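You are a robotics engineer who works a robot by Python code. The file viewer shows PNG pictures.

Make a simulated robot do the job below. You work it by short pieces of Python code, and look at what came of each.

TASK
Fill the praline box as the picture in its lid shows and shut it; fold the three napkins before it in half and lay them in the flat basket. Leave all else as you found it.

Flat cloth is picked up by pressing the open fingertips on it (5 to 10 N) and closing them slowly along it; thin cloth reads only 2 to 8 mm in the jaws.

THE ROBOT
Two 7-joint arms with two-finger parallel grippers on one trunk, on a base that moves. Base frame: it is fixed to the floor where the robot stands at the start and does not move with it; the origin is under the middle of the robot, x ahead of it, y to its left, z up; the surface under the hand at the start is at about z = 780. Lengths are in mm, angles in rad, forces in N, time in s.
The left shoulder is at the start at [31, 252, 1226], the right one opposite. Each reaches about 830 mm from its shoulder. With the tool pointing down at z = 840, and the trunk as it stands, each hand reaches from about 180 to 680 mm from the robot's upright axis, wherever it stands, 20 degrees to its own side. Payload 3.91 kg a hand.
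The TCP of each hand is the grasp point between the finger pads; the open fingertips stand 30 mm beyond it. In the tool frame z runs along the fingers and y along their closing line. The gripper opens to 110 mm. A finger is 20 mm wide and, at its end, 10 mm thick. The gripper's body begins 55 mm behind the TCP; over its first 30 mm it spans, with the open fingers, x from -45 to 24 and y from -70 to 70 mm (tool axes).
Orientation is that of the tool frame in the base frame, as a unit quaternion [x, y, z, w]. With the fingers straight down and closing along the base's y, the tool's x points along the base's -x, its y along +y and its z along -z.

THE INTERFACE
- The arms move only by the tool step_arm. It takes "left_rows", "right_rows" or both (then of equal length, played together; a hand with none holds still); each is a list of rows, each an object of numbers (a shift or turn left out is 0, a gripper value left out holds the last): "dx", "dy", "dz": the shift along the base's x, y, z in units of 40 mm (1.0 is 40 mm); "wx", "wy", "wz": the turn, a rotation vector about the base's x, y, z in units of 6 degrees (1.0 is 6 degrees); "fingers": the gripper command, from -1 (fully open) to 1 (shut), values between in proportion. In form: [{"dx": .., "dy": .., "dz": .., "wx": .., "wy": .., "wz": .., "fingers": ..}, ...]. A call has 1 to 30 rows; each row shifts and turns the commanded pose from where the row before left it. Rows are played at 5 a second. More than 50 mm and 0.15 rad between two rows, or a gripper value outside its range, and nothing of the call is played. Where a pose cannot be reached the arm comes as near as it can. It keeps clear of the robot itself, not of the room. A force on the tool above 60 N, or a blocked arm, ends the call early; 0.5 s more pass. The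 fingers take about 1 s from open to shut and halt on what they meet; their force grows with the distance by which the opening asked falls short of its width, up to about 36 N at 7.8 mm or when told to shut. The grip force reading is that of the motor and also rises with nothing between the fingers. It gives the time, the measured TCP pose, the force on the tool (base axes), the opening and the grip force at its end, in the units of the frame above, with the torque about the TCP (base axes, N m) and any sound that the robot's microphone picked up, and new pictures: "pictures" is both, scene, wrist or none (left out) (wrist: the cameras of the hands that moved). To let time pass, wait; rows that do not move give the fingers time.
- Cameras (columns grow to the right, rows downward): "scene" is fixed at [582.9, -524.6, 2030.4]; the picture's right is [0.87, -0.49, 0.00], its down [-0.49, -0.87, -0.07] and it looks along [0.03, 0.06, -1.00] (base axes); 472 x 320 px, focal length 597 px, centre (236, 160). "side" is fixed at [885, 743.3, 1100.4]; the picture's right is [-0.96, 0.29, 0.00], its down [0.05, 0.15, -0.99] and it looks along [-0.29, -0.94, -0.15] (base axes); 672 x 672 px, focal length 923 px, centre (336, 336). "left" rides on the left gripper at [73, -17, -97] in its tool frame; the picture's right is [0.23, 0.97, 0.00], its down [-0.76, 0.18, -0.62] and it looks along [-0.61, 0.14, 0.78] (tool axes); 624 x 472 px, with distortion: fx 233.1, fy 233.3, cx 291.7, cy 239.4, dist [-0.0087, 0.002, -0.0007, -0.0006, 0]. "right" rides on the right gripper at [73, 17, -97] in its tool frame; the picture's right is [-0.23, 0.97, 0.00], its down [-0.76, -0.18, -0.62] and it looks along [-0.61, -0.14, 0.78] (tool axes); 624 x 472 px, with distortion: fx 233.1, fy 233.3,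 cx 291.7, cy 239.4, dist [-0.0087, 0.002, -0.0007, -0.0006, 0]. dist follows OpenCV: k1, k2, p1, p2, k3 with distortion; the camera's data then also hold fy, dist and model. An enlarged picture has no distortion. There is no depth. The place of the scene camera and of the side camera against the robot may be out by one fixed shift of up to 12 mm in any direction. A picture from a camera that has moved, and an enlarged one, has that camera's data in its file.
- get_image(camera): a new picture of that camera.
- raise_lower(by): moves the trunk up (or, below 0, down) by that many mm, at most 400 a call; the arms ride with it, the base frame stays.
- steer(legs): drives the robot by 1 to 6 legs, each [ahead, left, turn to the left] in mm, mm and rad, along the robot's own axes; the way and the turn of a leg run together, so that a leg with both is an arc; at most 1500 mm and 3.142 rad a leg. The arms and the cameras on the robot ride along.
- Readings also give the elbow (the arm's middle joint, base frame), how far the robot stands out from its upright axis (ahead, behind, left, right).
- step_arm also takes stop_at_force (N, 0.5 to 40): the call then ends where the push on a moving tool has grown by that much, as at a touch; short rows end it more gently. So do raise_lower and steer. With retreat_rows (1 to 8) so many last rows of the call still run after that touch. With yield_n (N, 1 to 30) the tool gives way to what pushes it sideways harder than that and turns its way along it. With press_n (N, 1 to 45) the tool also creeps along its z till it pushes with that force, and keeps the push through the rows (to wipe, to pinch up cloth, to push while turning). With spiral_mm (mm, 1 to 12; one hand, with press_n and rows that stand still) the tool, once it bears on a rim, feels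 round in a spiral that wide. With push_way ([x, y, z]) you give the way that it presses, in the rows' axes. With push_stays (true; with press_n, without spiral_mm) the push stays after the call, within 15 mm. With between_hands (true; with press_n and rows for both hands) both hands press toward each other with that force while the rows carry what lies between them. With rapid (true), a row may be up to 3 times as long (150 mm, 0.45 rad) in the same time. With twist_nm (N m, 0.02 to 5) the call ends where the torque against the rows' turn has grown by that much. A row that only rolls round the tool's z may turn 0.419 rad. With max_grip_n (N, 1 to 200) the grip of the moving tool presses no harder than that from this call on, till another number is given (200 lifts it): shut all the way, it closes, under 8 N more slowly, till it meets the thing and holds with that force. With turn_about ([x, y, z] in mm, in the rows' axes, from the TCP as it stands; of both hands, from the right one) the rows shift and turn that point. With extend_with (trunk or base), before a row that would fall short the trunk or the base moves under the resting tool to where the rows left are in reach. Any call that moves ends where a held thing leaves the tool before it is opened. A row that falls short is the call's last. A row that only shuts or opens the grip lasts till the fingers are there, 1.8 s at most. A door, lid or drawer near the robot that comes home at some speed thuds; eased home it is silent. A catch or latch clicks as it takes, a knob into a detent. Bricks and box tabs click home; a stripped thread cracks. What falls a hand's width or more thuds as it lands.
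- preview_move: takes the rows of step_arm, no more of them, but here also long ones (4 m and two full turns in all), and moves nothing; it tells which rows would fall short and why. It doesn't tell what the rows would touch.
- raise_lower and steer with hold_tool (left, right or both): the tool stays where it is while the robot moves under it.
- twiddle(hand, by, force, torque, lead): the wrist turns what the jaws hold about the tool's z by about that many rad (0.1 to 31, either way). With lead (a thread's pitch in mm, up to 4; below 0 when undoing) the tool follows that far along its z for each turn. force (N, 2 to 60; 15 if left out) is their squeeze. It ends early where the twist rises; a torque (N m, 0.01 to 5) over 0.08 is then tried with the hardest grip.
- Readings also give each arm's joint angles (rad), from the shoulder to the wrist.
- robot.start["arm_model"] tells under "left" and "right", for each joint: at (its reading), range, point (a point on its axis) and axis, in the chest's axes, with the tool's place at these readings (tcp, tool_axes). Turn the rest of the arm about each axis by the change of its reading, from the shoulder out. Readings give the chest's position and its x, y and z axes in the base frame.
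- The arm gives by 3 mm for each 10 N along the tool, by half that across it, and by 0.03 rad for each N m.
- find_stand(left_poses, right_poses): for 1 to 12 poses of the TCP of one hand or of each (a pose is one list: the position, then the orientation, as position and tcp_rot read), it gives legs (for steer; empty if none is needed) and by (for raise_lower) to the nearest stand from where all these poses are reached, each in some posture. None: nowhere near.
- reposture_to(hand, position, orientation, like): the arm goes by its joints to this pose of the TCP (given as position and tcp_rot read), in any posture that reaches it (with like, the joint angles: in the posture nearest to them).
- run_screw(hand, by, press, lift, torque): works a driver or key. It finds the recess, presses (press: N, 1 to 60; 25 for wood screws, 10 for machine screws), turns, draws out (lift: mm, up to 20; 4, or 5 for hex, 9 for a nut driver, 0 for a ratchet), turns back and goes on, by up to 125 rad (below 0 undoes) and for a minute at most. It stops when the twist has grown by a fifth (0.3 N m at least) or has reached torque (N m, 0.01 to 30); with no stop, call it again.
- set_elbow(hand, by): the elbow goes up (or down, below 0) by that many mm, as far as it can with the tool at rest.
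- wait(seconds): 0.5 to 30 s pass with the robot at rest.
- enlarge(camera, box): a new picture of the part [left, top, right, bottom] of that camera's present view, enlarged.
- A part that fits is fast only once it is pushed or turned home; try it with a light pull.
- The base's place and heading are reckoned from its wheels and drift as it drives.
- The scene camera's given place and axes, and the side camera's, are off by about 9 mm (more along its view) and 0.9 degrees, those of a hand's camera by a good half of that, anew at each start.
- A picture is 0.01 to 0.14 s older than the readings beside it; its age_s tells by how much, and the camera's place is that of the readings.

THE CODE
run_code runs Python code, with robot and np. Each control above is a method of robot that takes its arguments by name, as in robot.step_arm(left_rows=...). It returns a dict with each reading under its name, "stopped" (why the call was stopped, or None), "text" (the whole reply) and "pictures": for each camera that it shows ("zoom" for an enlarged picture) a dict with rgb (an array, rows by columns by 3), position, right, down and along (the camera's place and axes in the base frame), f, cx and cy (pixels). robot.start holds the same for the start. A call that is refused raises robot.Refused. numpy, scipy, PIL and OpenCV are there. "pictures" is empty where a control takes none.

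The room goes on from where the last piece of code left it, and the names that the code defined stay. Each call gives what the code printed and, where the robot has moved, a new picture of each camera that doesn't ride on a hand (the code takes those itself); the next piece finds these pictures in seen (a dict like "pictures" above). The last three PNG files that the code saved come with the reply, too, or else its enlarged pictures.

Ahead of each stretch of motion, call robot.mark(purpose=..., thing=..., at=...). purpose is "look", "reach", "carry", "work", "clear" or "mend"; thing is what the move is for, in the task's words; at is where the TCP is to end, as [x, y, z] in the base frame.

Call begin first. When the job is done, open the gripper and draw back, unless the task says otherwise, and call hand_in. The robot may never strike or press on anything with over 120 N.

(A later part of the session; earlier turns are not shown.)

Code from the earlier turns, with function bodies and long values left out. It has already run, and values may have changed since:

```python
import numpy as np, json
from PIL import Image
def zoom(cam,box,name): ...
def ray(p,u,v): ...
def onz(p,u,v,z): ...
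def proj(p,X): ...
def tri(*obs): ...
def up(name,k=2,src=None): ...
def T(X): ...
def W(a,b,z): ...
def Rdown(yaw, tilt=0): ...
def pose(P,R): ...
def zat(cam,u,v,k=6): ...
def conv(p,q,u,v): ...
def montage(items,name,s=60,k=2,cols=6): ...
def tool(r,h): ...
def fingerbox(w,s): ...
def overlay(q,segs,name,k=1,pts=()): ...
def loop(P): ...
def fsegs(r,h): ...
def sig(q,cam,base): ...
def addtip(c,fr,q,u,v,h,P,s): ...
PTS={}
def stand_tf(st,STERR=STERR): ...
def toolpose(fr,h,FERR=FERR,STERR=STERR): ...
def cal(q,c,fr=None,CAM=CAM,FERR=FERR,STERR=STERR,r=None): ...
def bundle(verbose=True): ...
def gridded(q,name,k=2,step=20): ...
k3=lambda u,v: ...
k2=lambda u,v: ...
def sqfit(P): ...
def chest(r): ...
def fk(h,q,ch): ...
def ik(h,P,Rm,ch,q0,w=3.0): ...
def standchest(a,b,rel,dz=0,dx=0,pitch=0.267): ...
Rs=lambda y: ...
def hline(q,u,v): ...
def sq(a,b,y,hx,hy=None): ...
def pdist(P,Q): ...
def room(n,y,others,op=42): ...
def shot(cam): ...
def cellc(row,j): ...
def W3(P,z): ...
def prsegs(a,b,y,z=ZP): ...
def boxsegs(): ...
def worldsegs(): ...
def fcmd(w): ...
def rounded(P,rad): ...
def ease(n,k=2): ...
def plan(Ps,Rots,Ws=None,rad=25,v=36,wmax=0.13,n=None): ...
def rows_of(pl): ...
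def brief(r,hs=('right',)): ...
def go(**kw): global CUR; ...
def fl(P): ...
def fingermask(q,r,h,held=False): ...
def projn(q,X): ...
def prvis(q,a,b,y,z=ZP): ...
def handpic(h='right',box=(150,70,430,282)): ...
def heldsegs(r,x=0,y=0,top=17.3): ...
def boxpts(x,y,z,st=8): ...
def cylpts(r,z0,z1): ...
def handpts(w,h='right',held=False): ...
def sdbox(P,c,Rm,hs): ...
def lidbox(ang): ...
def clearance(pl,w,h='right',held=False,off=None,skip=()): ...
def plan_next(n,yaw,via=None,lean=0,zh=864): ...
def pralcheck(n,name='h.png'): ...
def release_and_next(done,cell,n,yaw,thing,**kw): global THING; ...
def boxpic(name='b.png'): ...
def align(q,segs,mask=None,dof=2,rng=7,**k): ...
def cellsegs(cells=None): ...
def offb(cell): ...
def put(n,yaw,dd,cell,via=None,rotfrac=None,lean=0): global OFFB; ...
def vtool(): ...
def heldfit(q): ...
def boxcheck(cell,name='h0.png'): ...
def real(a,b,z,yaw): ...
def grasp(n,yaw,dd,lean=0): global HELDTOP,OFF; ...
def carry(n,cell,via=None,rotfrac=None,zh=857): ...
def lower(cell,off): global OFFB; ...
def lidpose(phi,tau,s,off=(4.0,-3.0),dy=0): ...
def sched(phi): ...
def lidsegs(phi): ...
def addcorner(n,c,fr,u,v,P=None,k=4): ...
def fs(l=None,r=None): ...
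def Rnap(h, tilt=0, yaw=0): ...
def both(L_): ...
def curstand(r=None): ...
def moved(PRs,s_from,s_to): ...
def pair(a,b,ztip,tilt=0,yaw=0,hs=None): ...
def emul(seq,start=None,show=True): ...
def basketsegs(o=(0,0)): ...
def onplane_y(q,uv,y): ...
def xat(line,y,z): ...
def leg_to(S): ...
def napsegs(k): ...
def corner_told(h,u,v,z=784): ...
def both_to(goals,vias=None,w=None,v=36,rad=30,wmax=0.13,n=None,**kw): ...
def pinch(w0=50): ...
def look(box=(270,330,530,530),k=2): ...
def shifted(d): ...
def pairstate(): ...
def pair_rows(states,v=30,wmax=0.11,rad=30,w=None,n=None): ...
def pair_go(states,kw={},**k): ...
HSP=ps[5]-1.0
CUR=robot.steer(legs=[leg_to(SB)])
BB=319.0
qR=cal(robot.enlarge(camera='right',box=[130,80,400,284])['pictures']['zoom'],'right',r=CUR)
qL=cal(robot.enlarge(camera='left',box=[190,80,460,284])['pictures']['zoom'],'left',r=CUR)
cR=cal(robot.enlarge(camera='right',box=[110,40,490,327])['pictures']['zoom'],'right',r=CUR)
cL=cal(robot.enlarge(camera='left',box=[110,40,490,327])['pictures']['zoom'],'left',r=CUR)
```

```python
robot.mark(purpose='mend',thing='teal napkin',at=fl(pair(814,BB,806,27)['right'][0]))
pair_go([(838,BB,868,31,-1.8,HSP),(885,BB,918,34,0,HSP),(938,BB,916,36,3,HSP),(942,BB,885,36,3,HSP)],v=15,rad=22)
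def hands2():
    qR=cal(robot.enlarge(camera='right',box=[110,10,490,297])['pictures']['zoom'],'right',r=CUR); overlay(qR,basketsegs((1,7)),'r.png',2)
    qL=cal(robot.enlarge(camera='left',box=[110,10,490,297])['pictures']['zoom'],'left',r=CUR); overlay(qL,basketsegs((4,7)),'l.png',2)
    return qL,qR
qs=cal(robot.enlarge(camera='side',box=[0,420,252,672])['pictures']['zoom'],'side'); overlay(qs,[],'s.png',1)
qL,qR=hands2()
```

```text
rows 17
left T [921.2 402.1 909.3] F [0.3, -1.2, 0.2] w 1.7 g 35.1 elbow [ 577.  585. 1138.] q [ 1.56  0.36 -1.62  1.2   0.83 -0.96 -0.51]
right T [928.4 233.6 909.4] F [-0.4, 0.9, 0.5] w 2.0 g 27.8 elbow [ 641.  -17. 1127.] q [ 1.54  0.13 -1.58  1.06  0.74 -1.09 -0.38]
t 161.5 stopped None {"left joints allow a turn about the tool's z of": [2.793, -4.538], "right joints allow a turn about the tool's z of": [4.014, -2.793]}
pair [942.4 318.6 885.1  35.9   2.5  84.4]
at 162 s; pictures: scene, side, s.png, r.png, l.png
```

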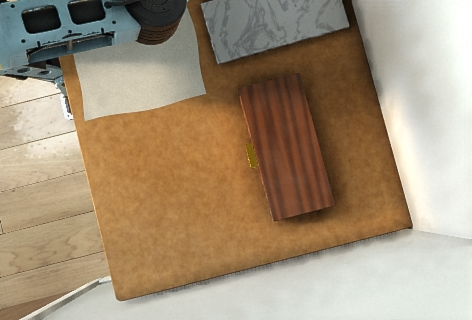

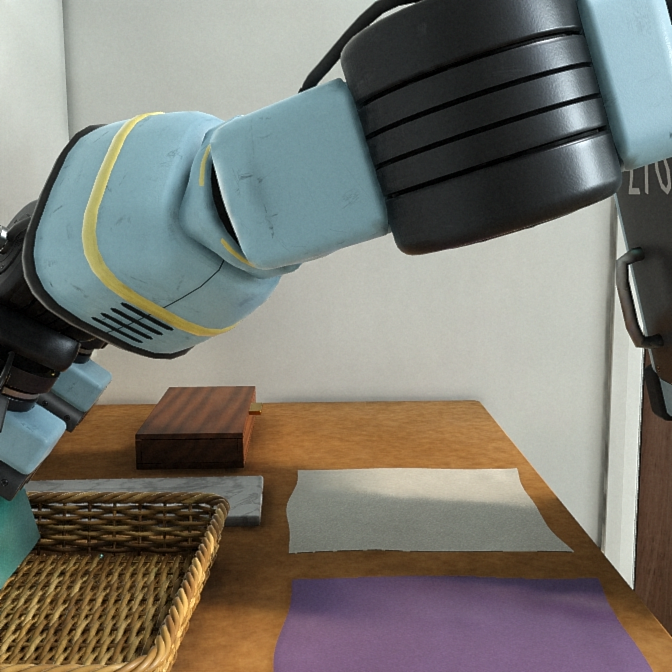

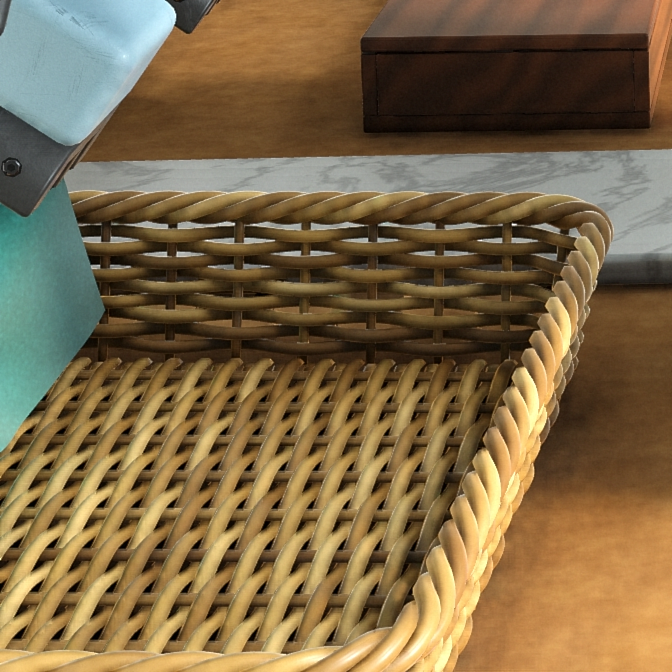

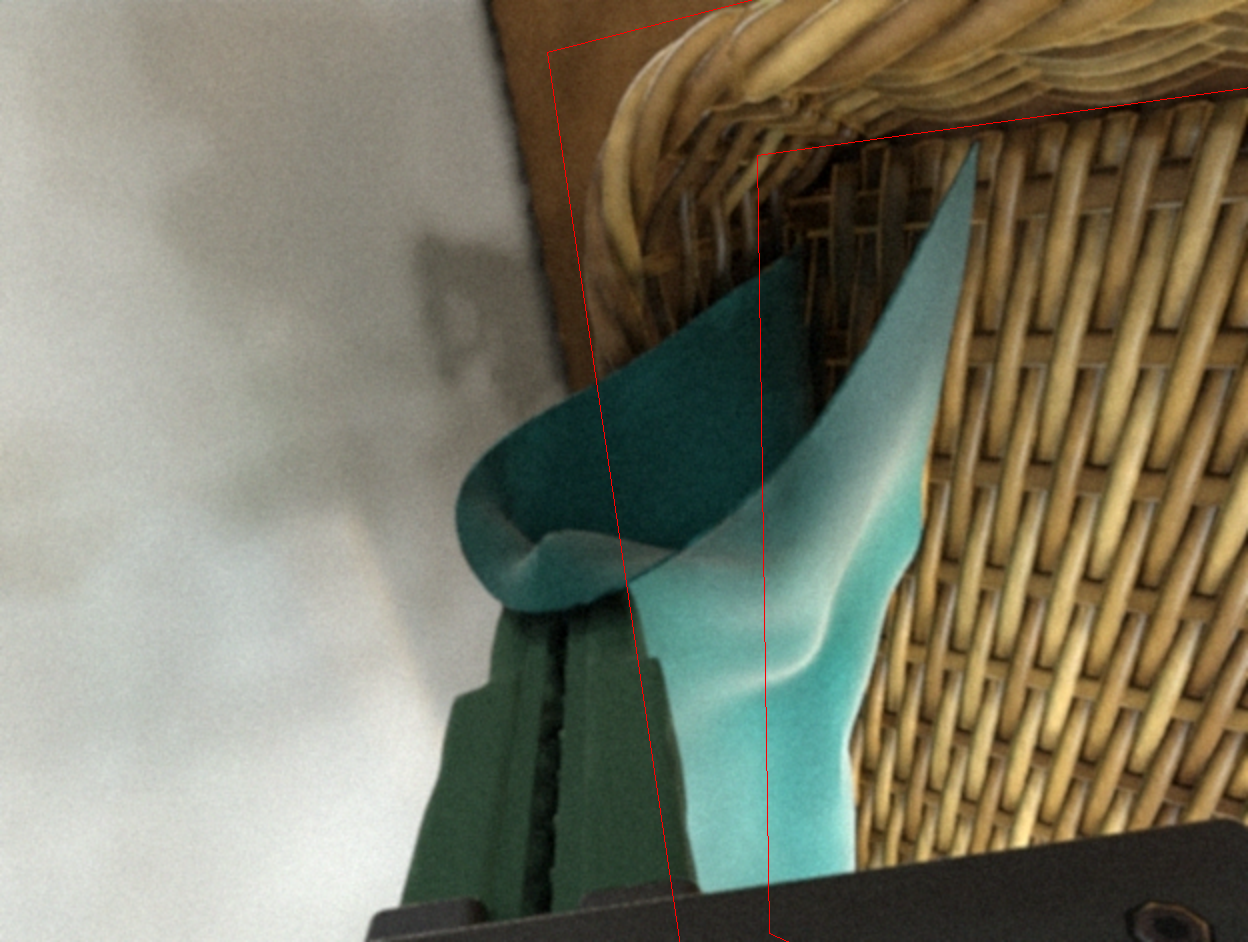

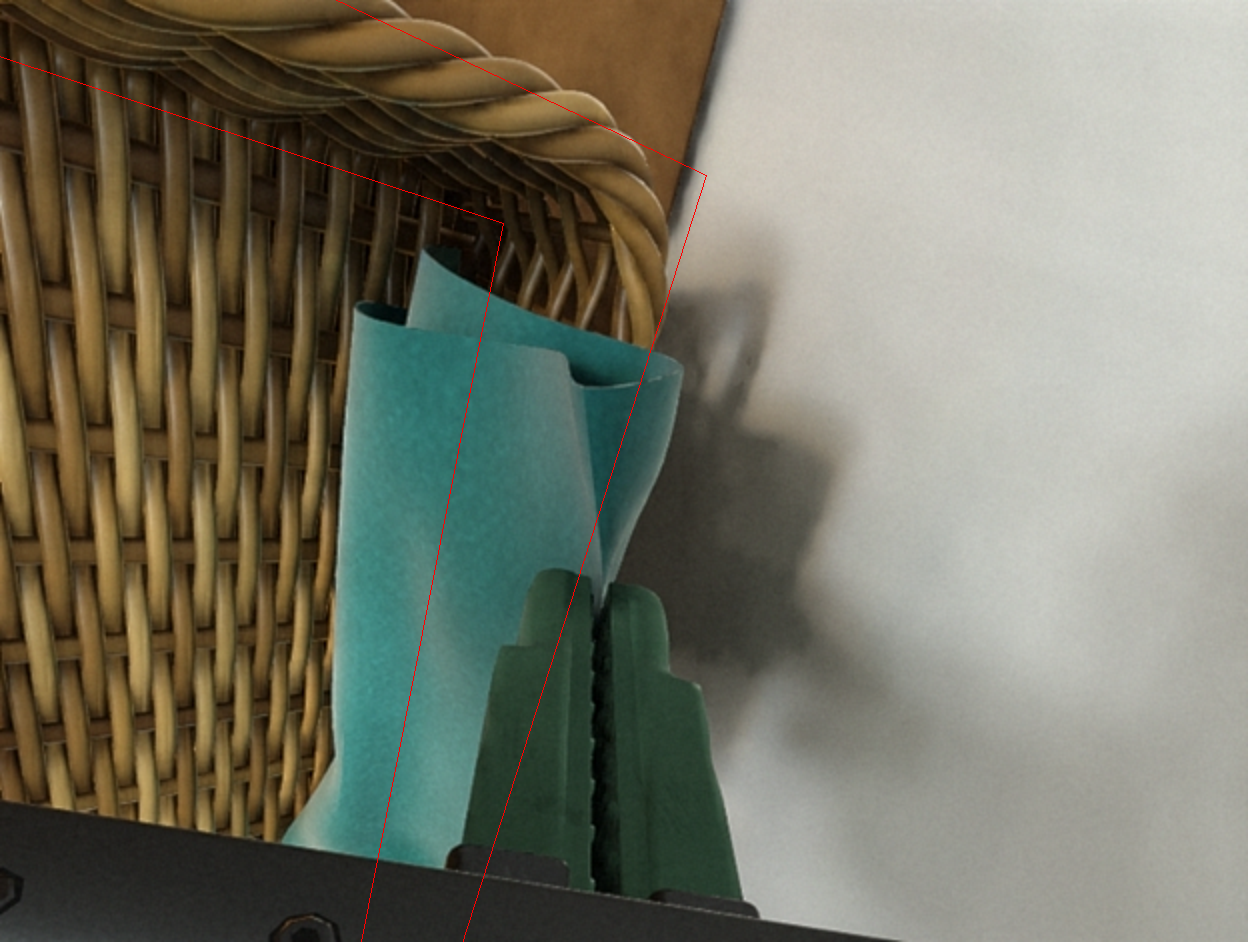

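```python
qRs=dict(qR); qRs['position']=qR['position']-W(1,7,0)
X,e=tri((qs,104,311),(qRs,*k2(977,143))); print(T(X),e)
print('far corner R',T(onz(qR,*k2(800,250),792)),'left edges',T(onz(qL,*k2(357,303),795)),T(onz(qL,*k2(425,248),795)))
```

```text
[904.84 171.42 807.17] [0.03836272628205979, 0.03836272628191846]
far corner R [943.89 193.37 792.  ] left edges [929.54 432.47 795.  ] [943.96 445.83 795.  ]
at 162 s; pictures: none, as the robot has not moved
```

```python
pair_go([(944,BB+2,858,36,3,HSP),(895,BB+1,848,34,1,HSP),(845,BB,828,29,-1,HSP),(805,BB,806,24,-1.8,HSP)],v=12,rad=10)
qs=cal(robot.enlarge(camera='side',box=[0,420,252,672])['pictures']['zoom'],'side'); overlay(qs,[],'s.png',1)
qL,qR=hands2()
```

```text
rows 17
left T [794.7 404.4 833.6] F [0.1, -1.5, 0.0] w 1.7 g 35.5 elbow [ 541.  637. 1110.] q [ 1.46  0.53 -1.69  1.57  0.83 -1.06 -0.43]
right T [790.6 235.2 833.7] F [-0.1, 1.0, 0.8] w 2.0 g 27.1 elbow [ 623.  -49. 1079.] q [ 1.39  0.22 -1.61  1.43  0.72 -1.32 -0.09]
t 165.4 stopped None {"left joints allow a turn about the tool's z of": [2.967, -4.538], "right joints allow a turn about the tool's z of": [3.84, -3.316]}
pair [804.8 319.5 806.2  23.9  -1.4  84.7]
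at 166 s; pictures: scene, side, s.png, r.png, l.png
```

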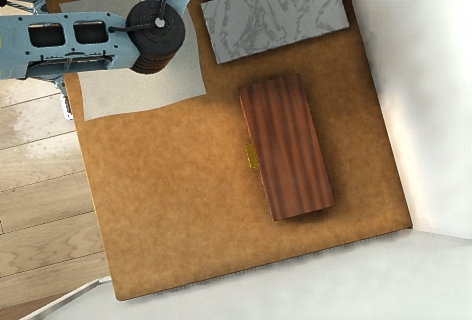

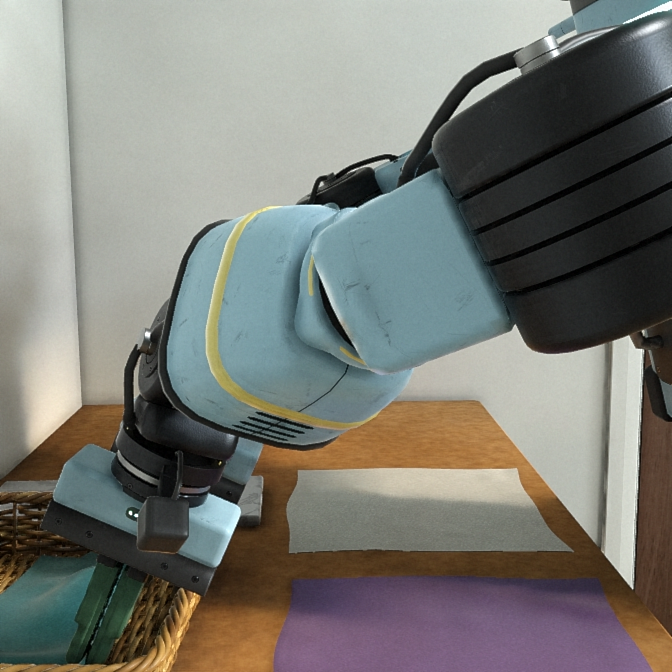

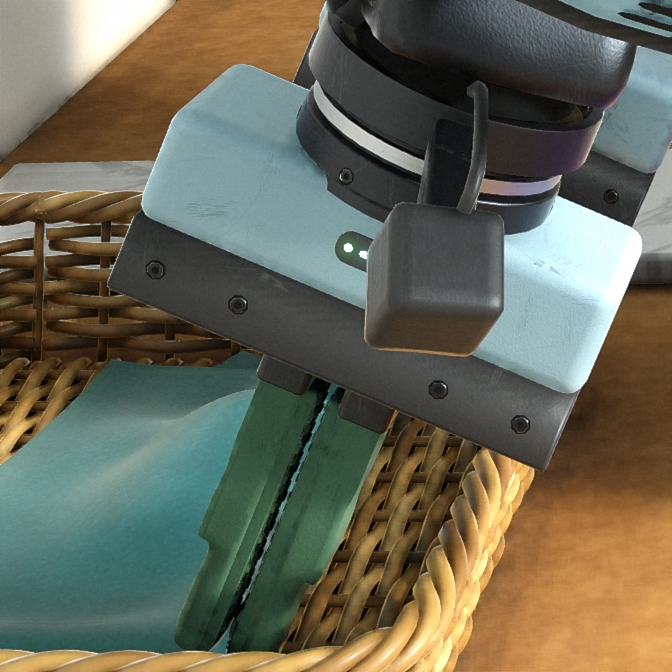

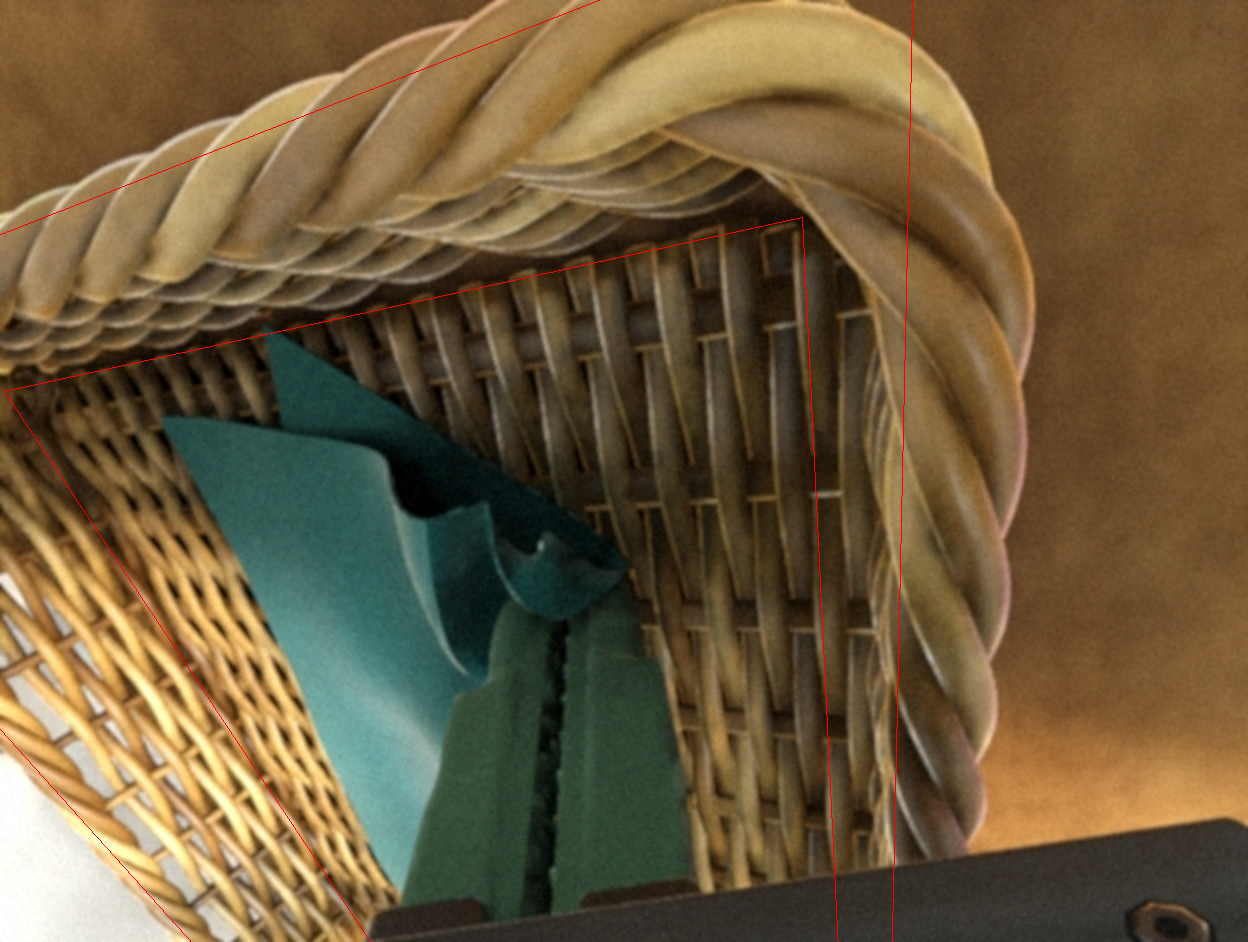

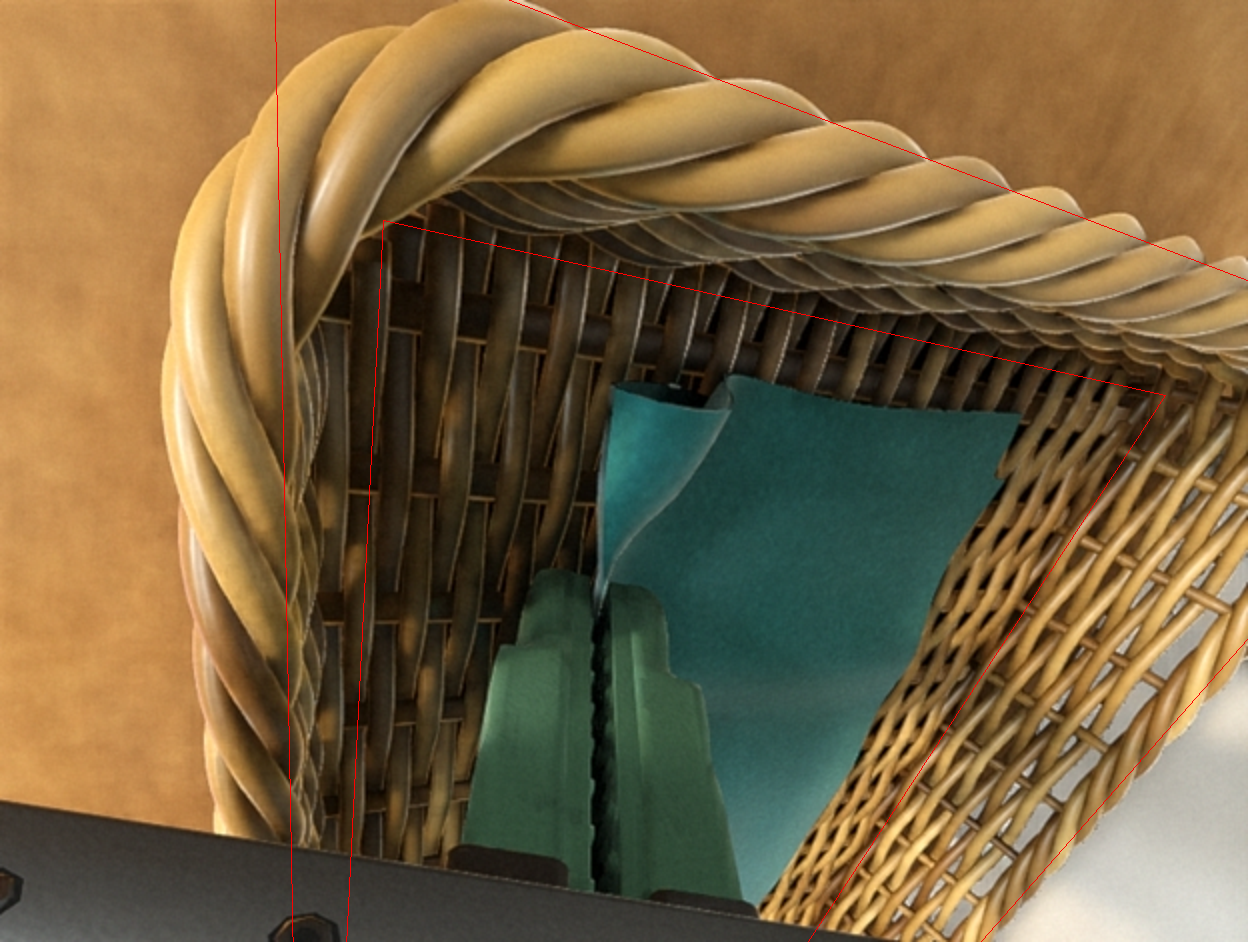

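```python
robot.mark(purpose='clear',thing='teal napkin',at=fl(tool(CUR,'right')[0]))
rows=[dict(fingers=fcmd(17))]
go(left_rows=rows,right_rows=rows)
import time; time.sleep(0.6)
qL,qR=hands2()
```

```text
left T [794.7 404.4 833.8] F [0.2, -0.8, 0.0] w 16.8 g 0.1 elbow [ 541.  637. 1110.] q [ 1.46  0.53 -1.69  1.57  0.83 -1.06 -0.43]
right T [790.4 235.3 833.7] F [-0.3, 0.4, 0.6] w 16.8 g 0.0 elbow [ 623.  -49. 1079.] q [ 1.39  0.22 -1.61  1.43  0.72 -1.32 -0.09]
t 166.1 stopped None {'left_mean force': [0.18, -1.08, 0.03], 'right_mean force': [-0.24, 0.71, 0.65], "left joints allow a turn about the tool's z of": [2.967, -4.538], "right joints allow a turn about the tool's z of": [3.84, -3.316]}
at 166 s; pictures: scene, side, r.png, l.png
```

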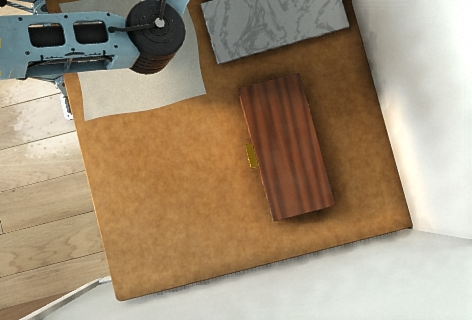

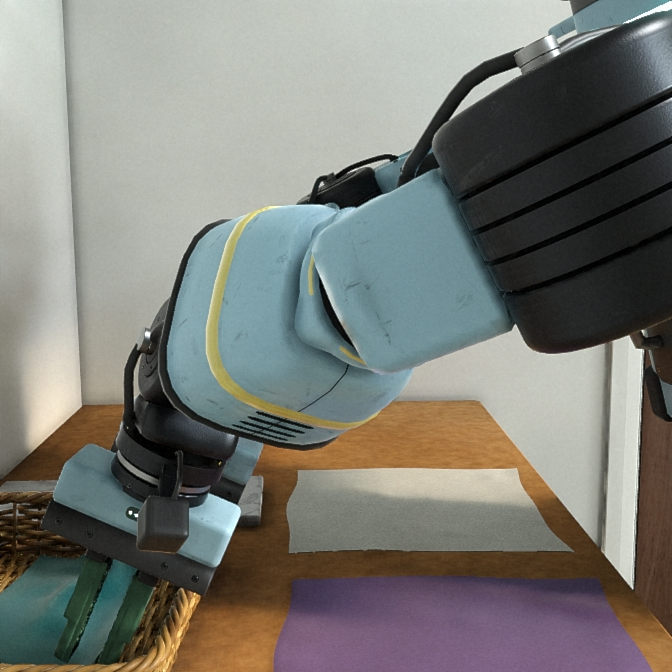

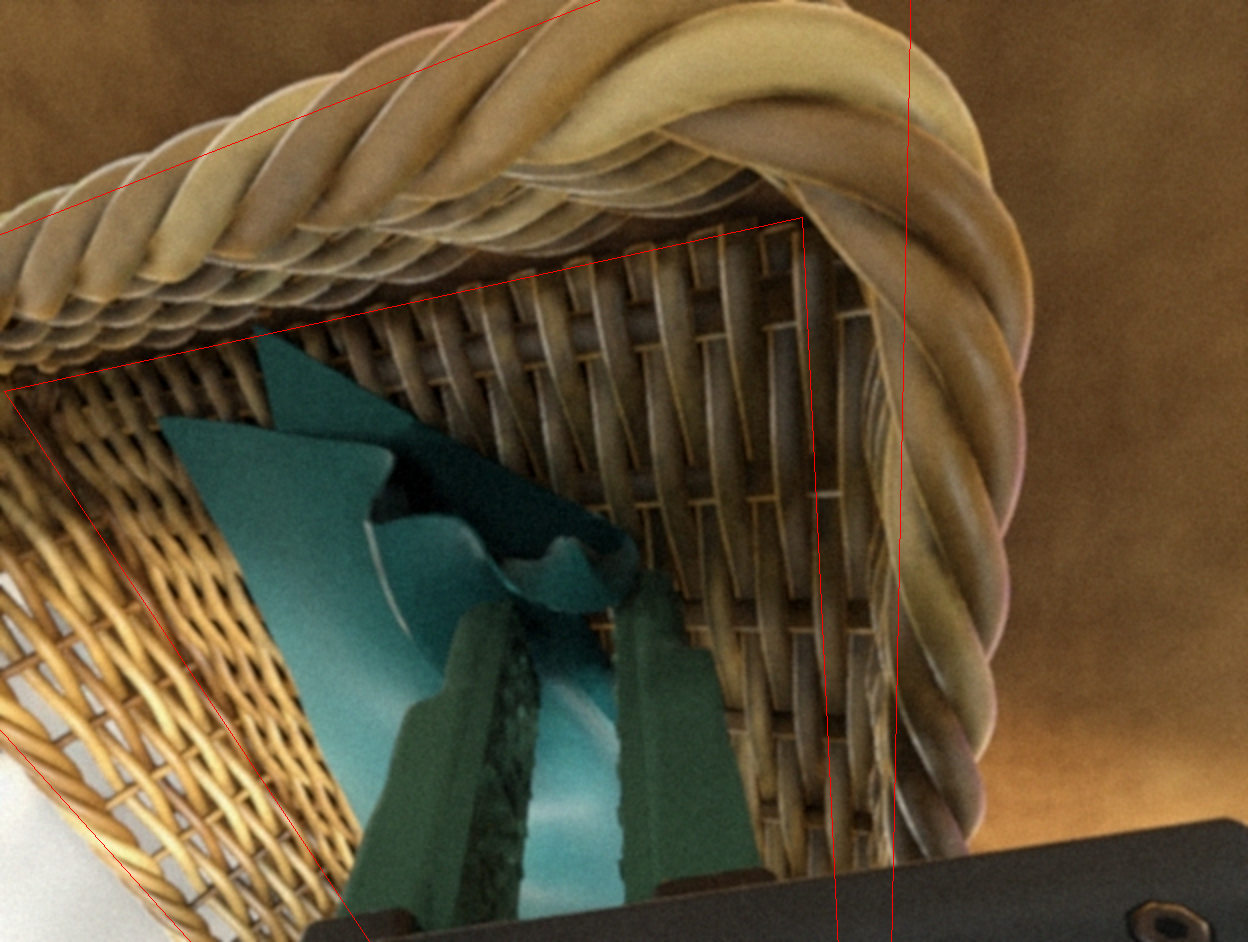

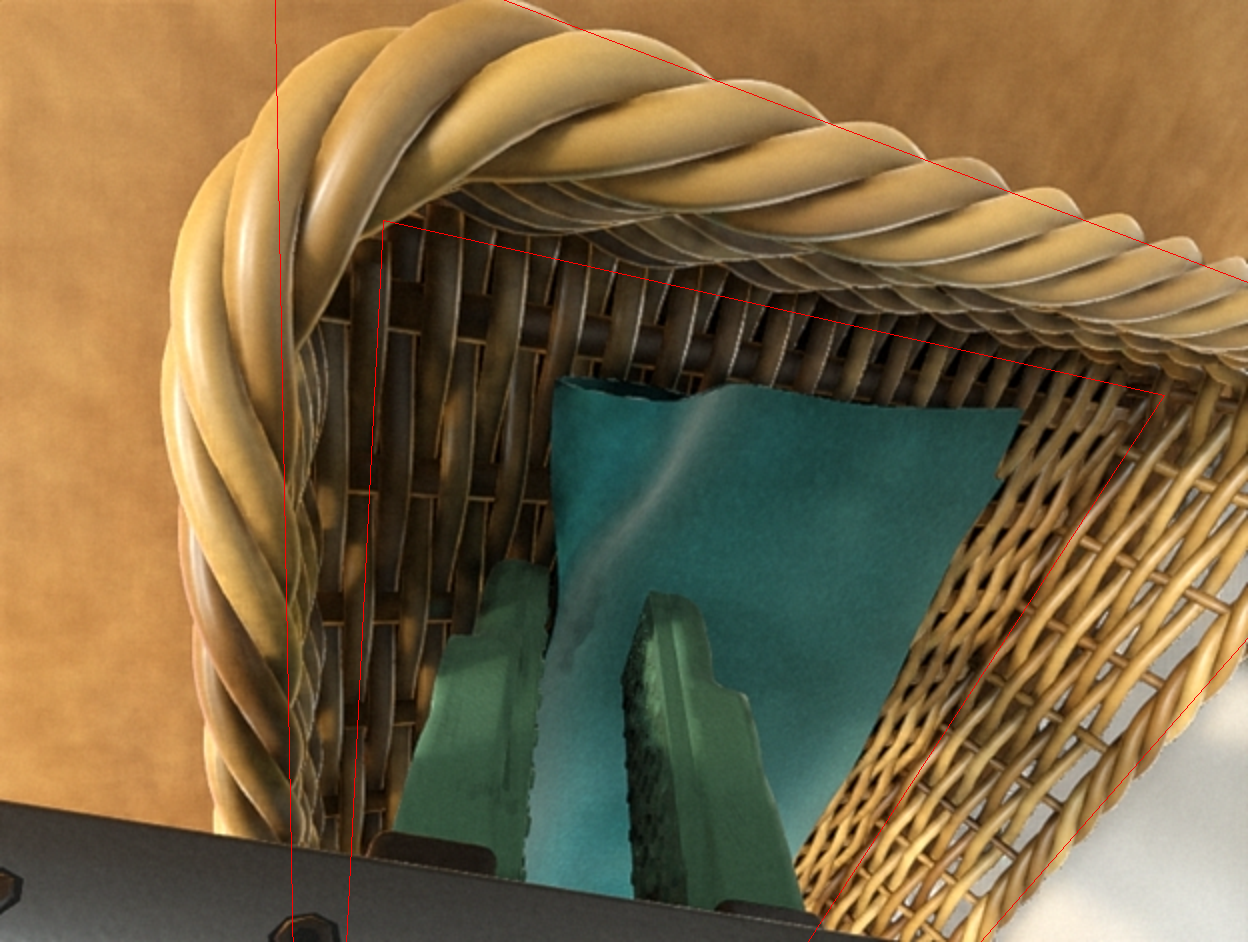

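```python
robot.mark(purpose='clear',thing='teal napkin',at=fl(pair(770,BB,900,12)['right'][0]))
pair_go([(792,BB,835,24,-1.8,HSP),(770,BB,900,12,-1.8,HSP+8)],v=20,rad=15,w=[17,17,30])
time.sleep(0.5)
def handsfull(box=(100,0,540,333)):
    qR=cal(robot.enlarge(camera='right',box=[box[0]-50,box[1],box[2]-50,box[3]])['pictures']['zoom'],'right',r=CUR); overlay(qR,[],'r.png',2)
    qL=cal(robot.enlarge(camera='left',box=list(box))['pictures']['zoom'],'left',r=CUR); overlay(qL,[],'l.png',2)
    return qL,qR
qs=cal(robot.enlarge(camera='side',box=[0,420,252,672])['pictures']['zoom'],'side'); overlay(qs,[],'s.png',2)
qL,qR=handsfull((140,0,540,302))
```

```text
rows 8
left T [766.8 411.2 928.8] F [0.2, -0.3, -0.1] w 30.4 g 0.1 elbow [ 545.  657. 1163.] q [ 1.63  0.6  -1.62  1.7   1.19 -1.32 -0.54]
right T [761.1 226.9 929.4] F [-0.3, 0.2, 0.7] w 30.0 g 0.1 elbow [ 638.  -69. 1121.] q [ 1.51  0.29 -1.47  1.6   1.04 -1.55 -0.15]
t 168.2 stopped None {"left joints allow a turn about the tool's z of": [2.443, -4.538], "right joints allow a turn about the tool's z of": [3.84, -2.967]}
pair [770.2 318.9 899.8  12.   -1.7  92.2]
at 168 s; pictures: scene, side, s.png, r.png, l.png
```

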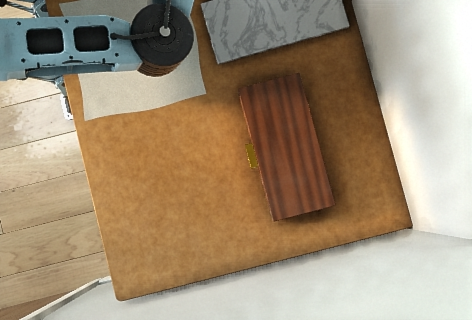

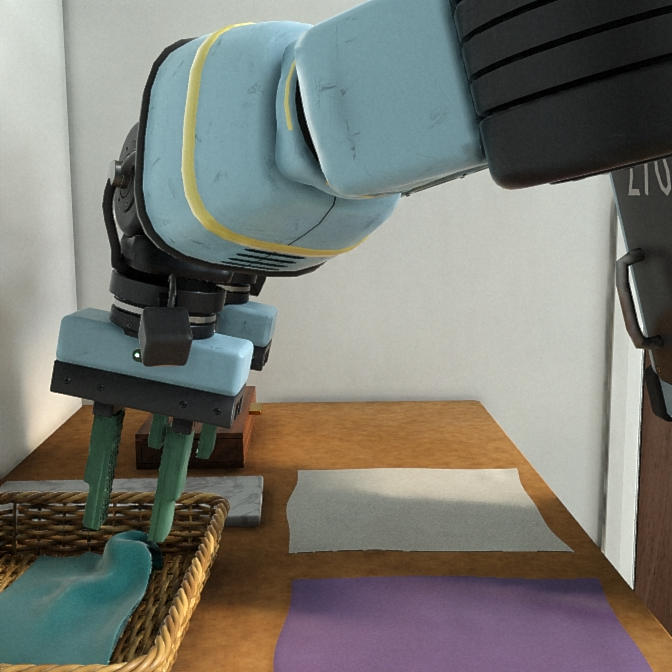

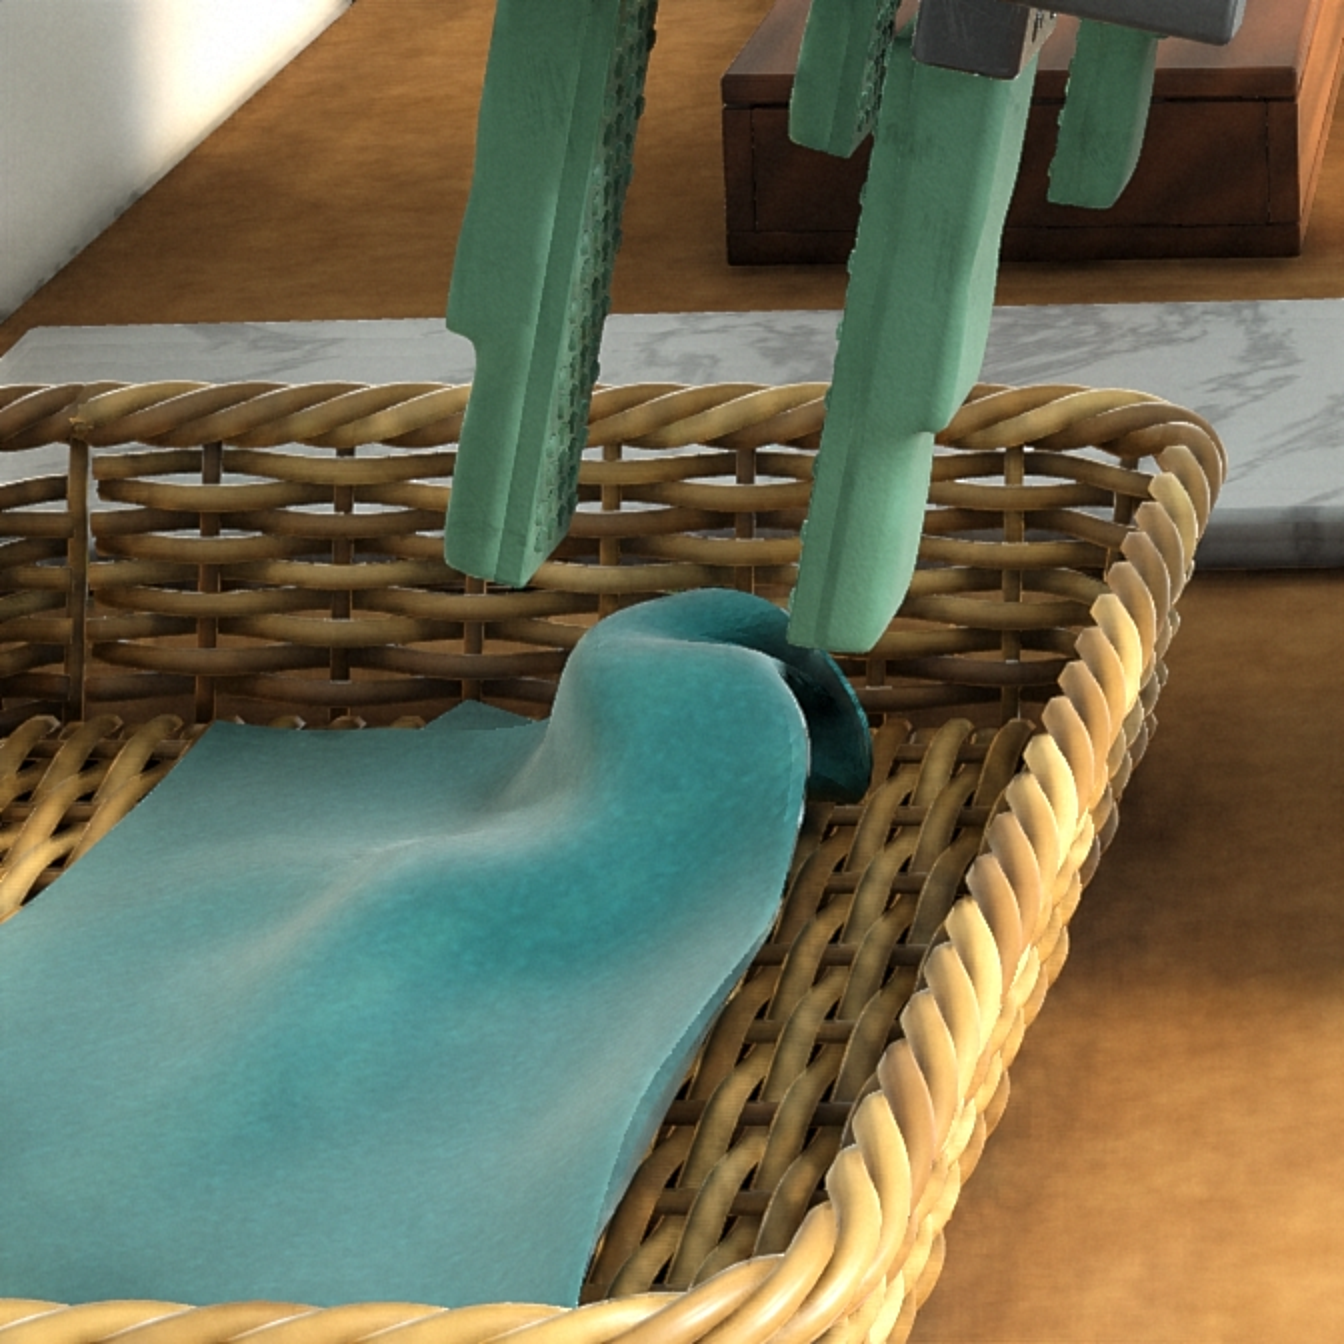

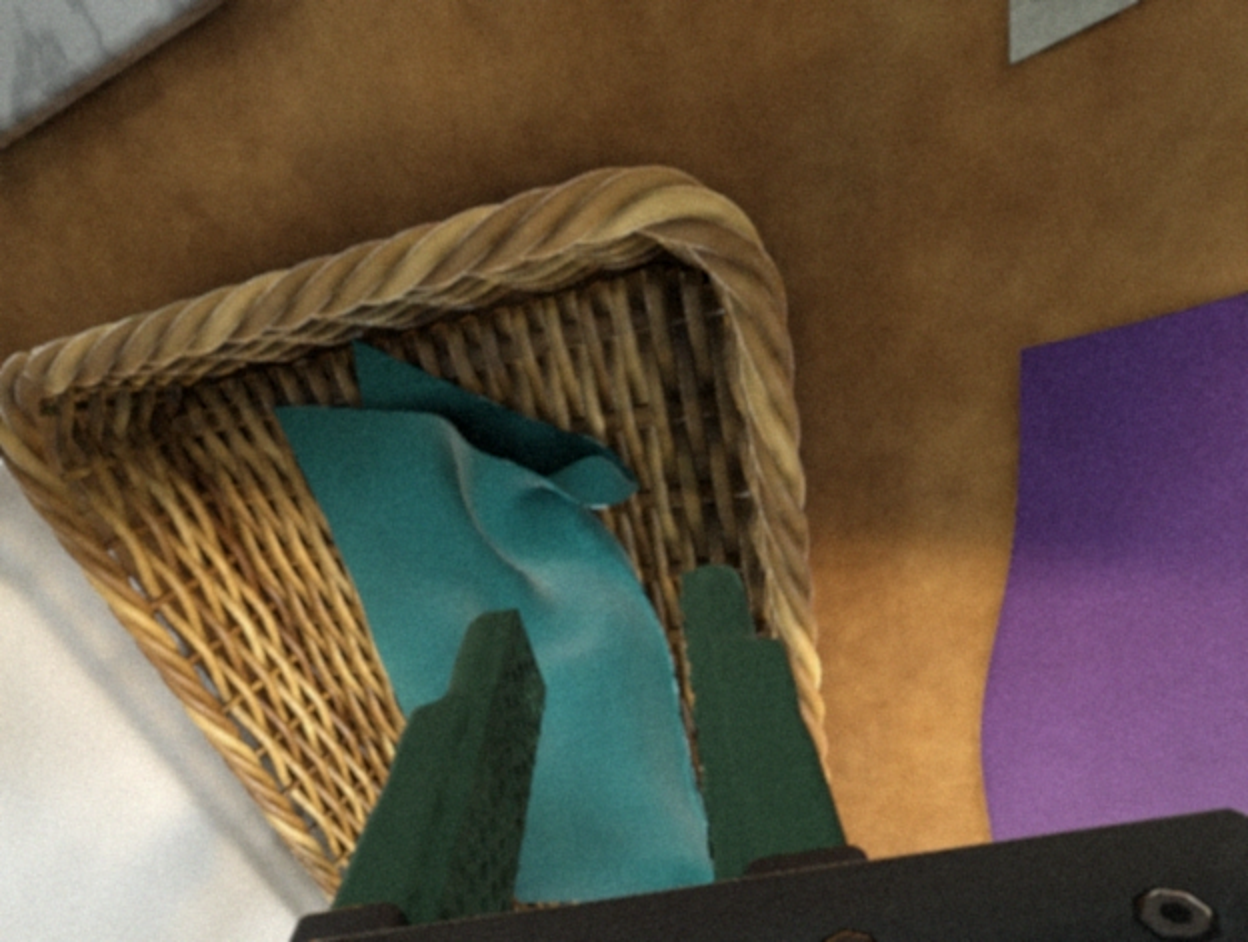

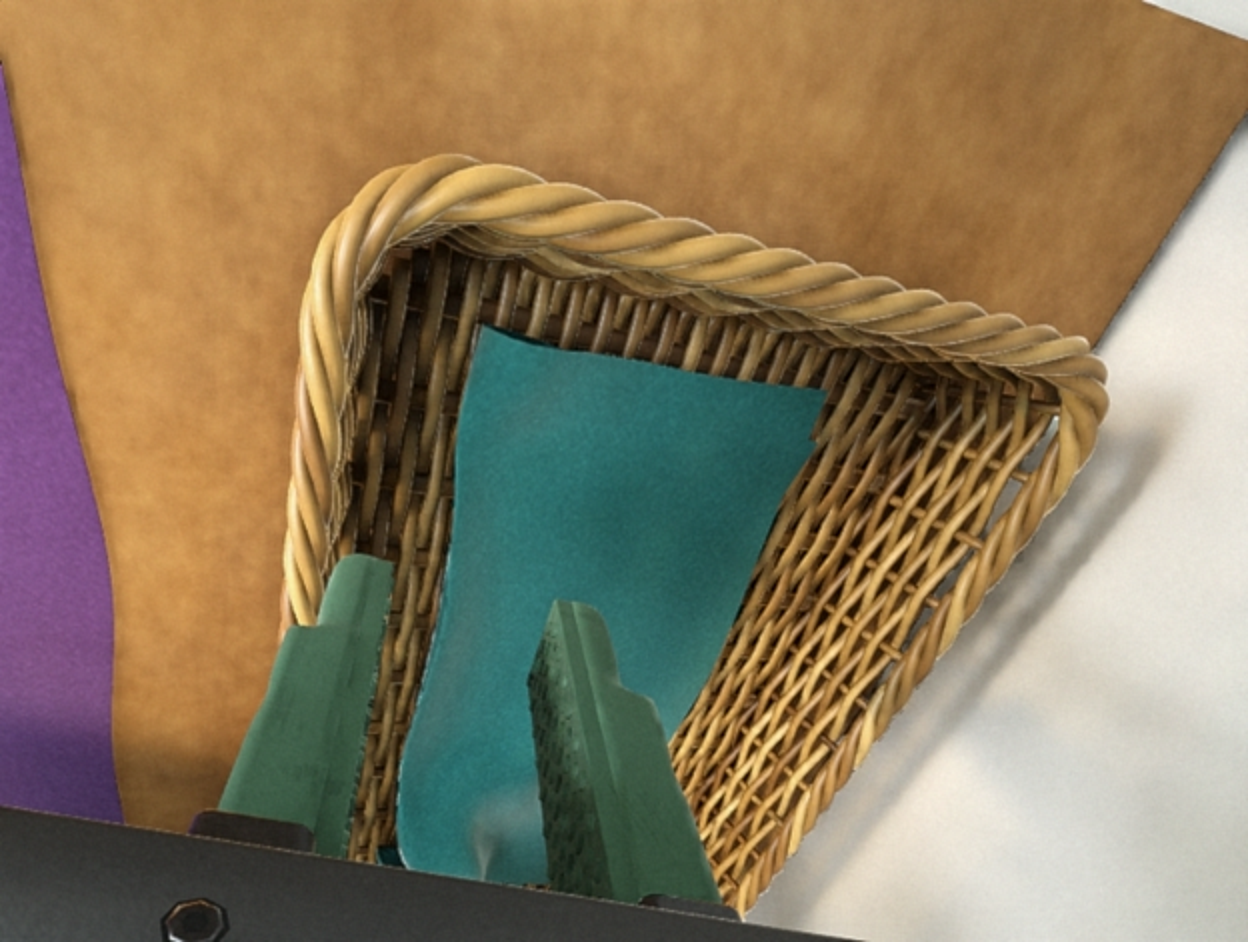

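```python
q1=cal(robot.enlarge(camera='right',box=[165,95,325,216])['pictures']['zoom'],'right',r=CUR)
im=q1['rgb'].astype(float); Image.fromarray(np.clip(255*(im/255)**0.6,0,255).astype(np.uint8)).resize((1248,944),Image.BICUBIC).save('r.png')
q2=cal(robot.enlarge(camera='side',box=[70,505,185,620])['pictures']['zoom'],'side')
im=q2['rgb'].astype(float); Image.fromarray(np.clip(255*(im/255)**0.6,0,255).astype(np.uint8)).resize((1344,1344),Image.BICUBIC).save('s.png')
qRs=dict(qR); qRs['position']=qR['position']-W(1,7,0)
for n,a_,b_ in [('top corner',(212,723),(276,407)),('low corner',(470,700),(355,340)),('loop near end',(868,780),(638,487))]:
    X,e=tri((qs,*k2(*a_)),(qRs,*k2(*b_))); print(n,T(X).round(1),np.round(e,1))
qLs=dict(qL); qLs['position']=qL['position']-W(4,7,0)
print('left: fold end',T(onz(qLs,*k2(481,325),797)),'top corner',T(onz(qLs,*k2(826,389),794)),'low corner',T(onz(qLs,*k2(815,442),792)))
```

```text
top corner [900.7 181.8 792.7] [1.6 1.6]
low corner [861.4 170.2 792.3] [0.8 0.8]
loop near end [783.8 226.8 801.2] [0.7 0.7]
left: fold end [788.85 440.45 797.  ] top corner [907.7  441.23 794.  ] low corner [914.71 424.56 792.  ]
at 168 s; pictures: r.png, s.png
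```

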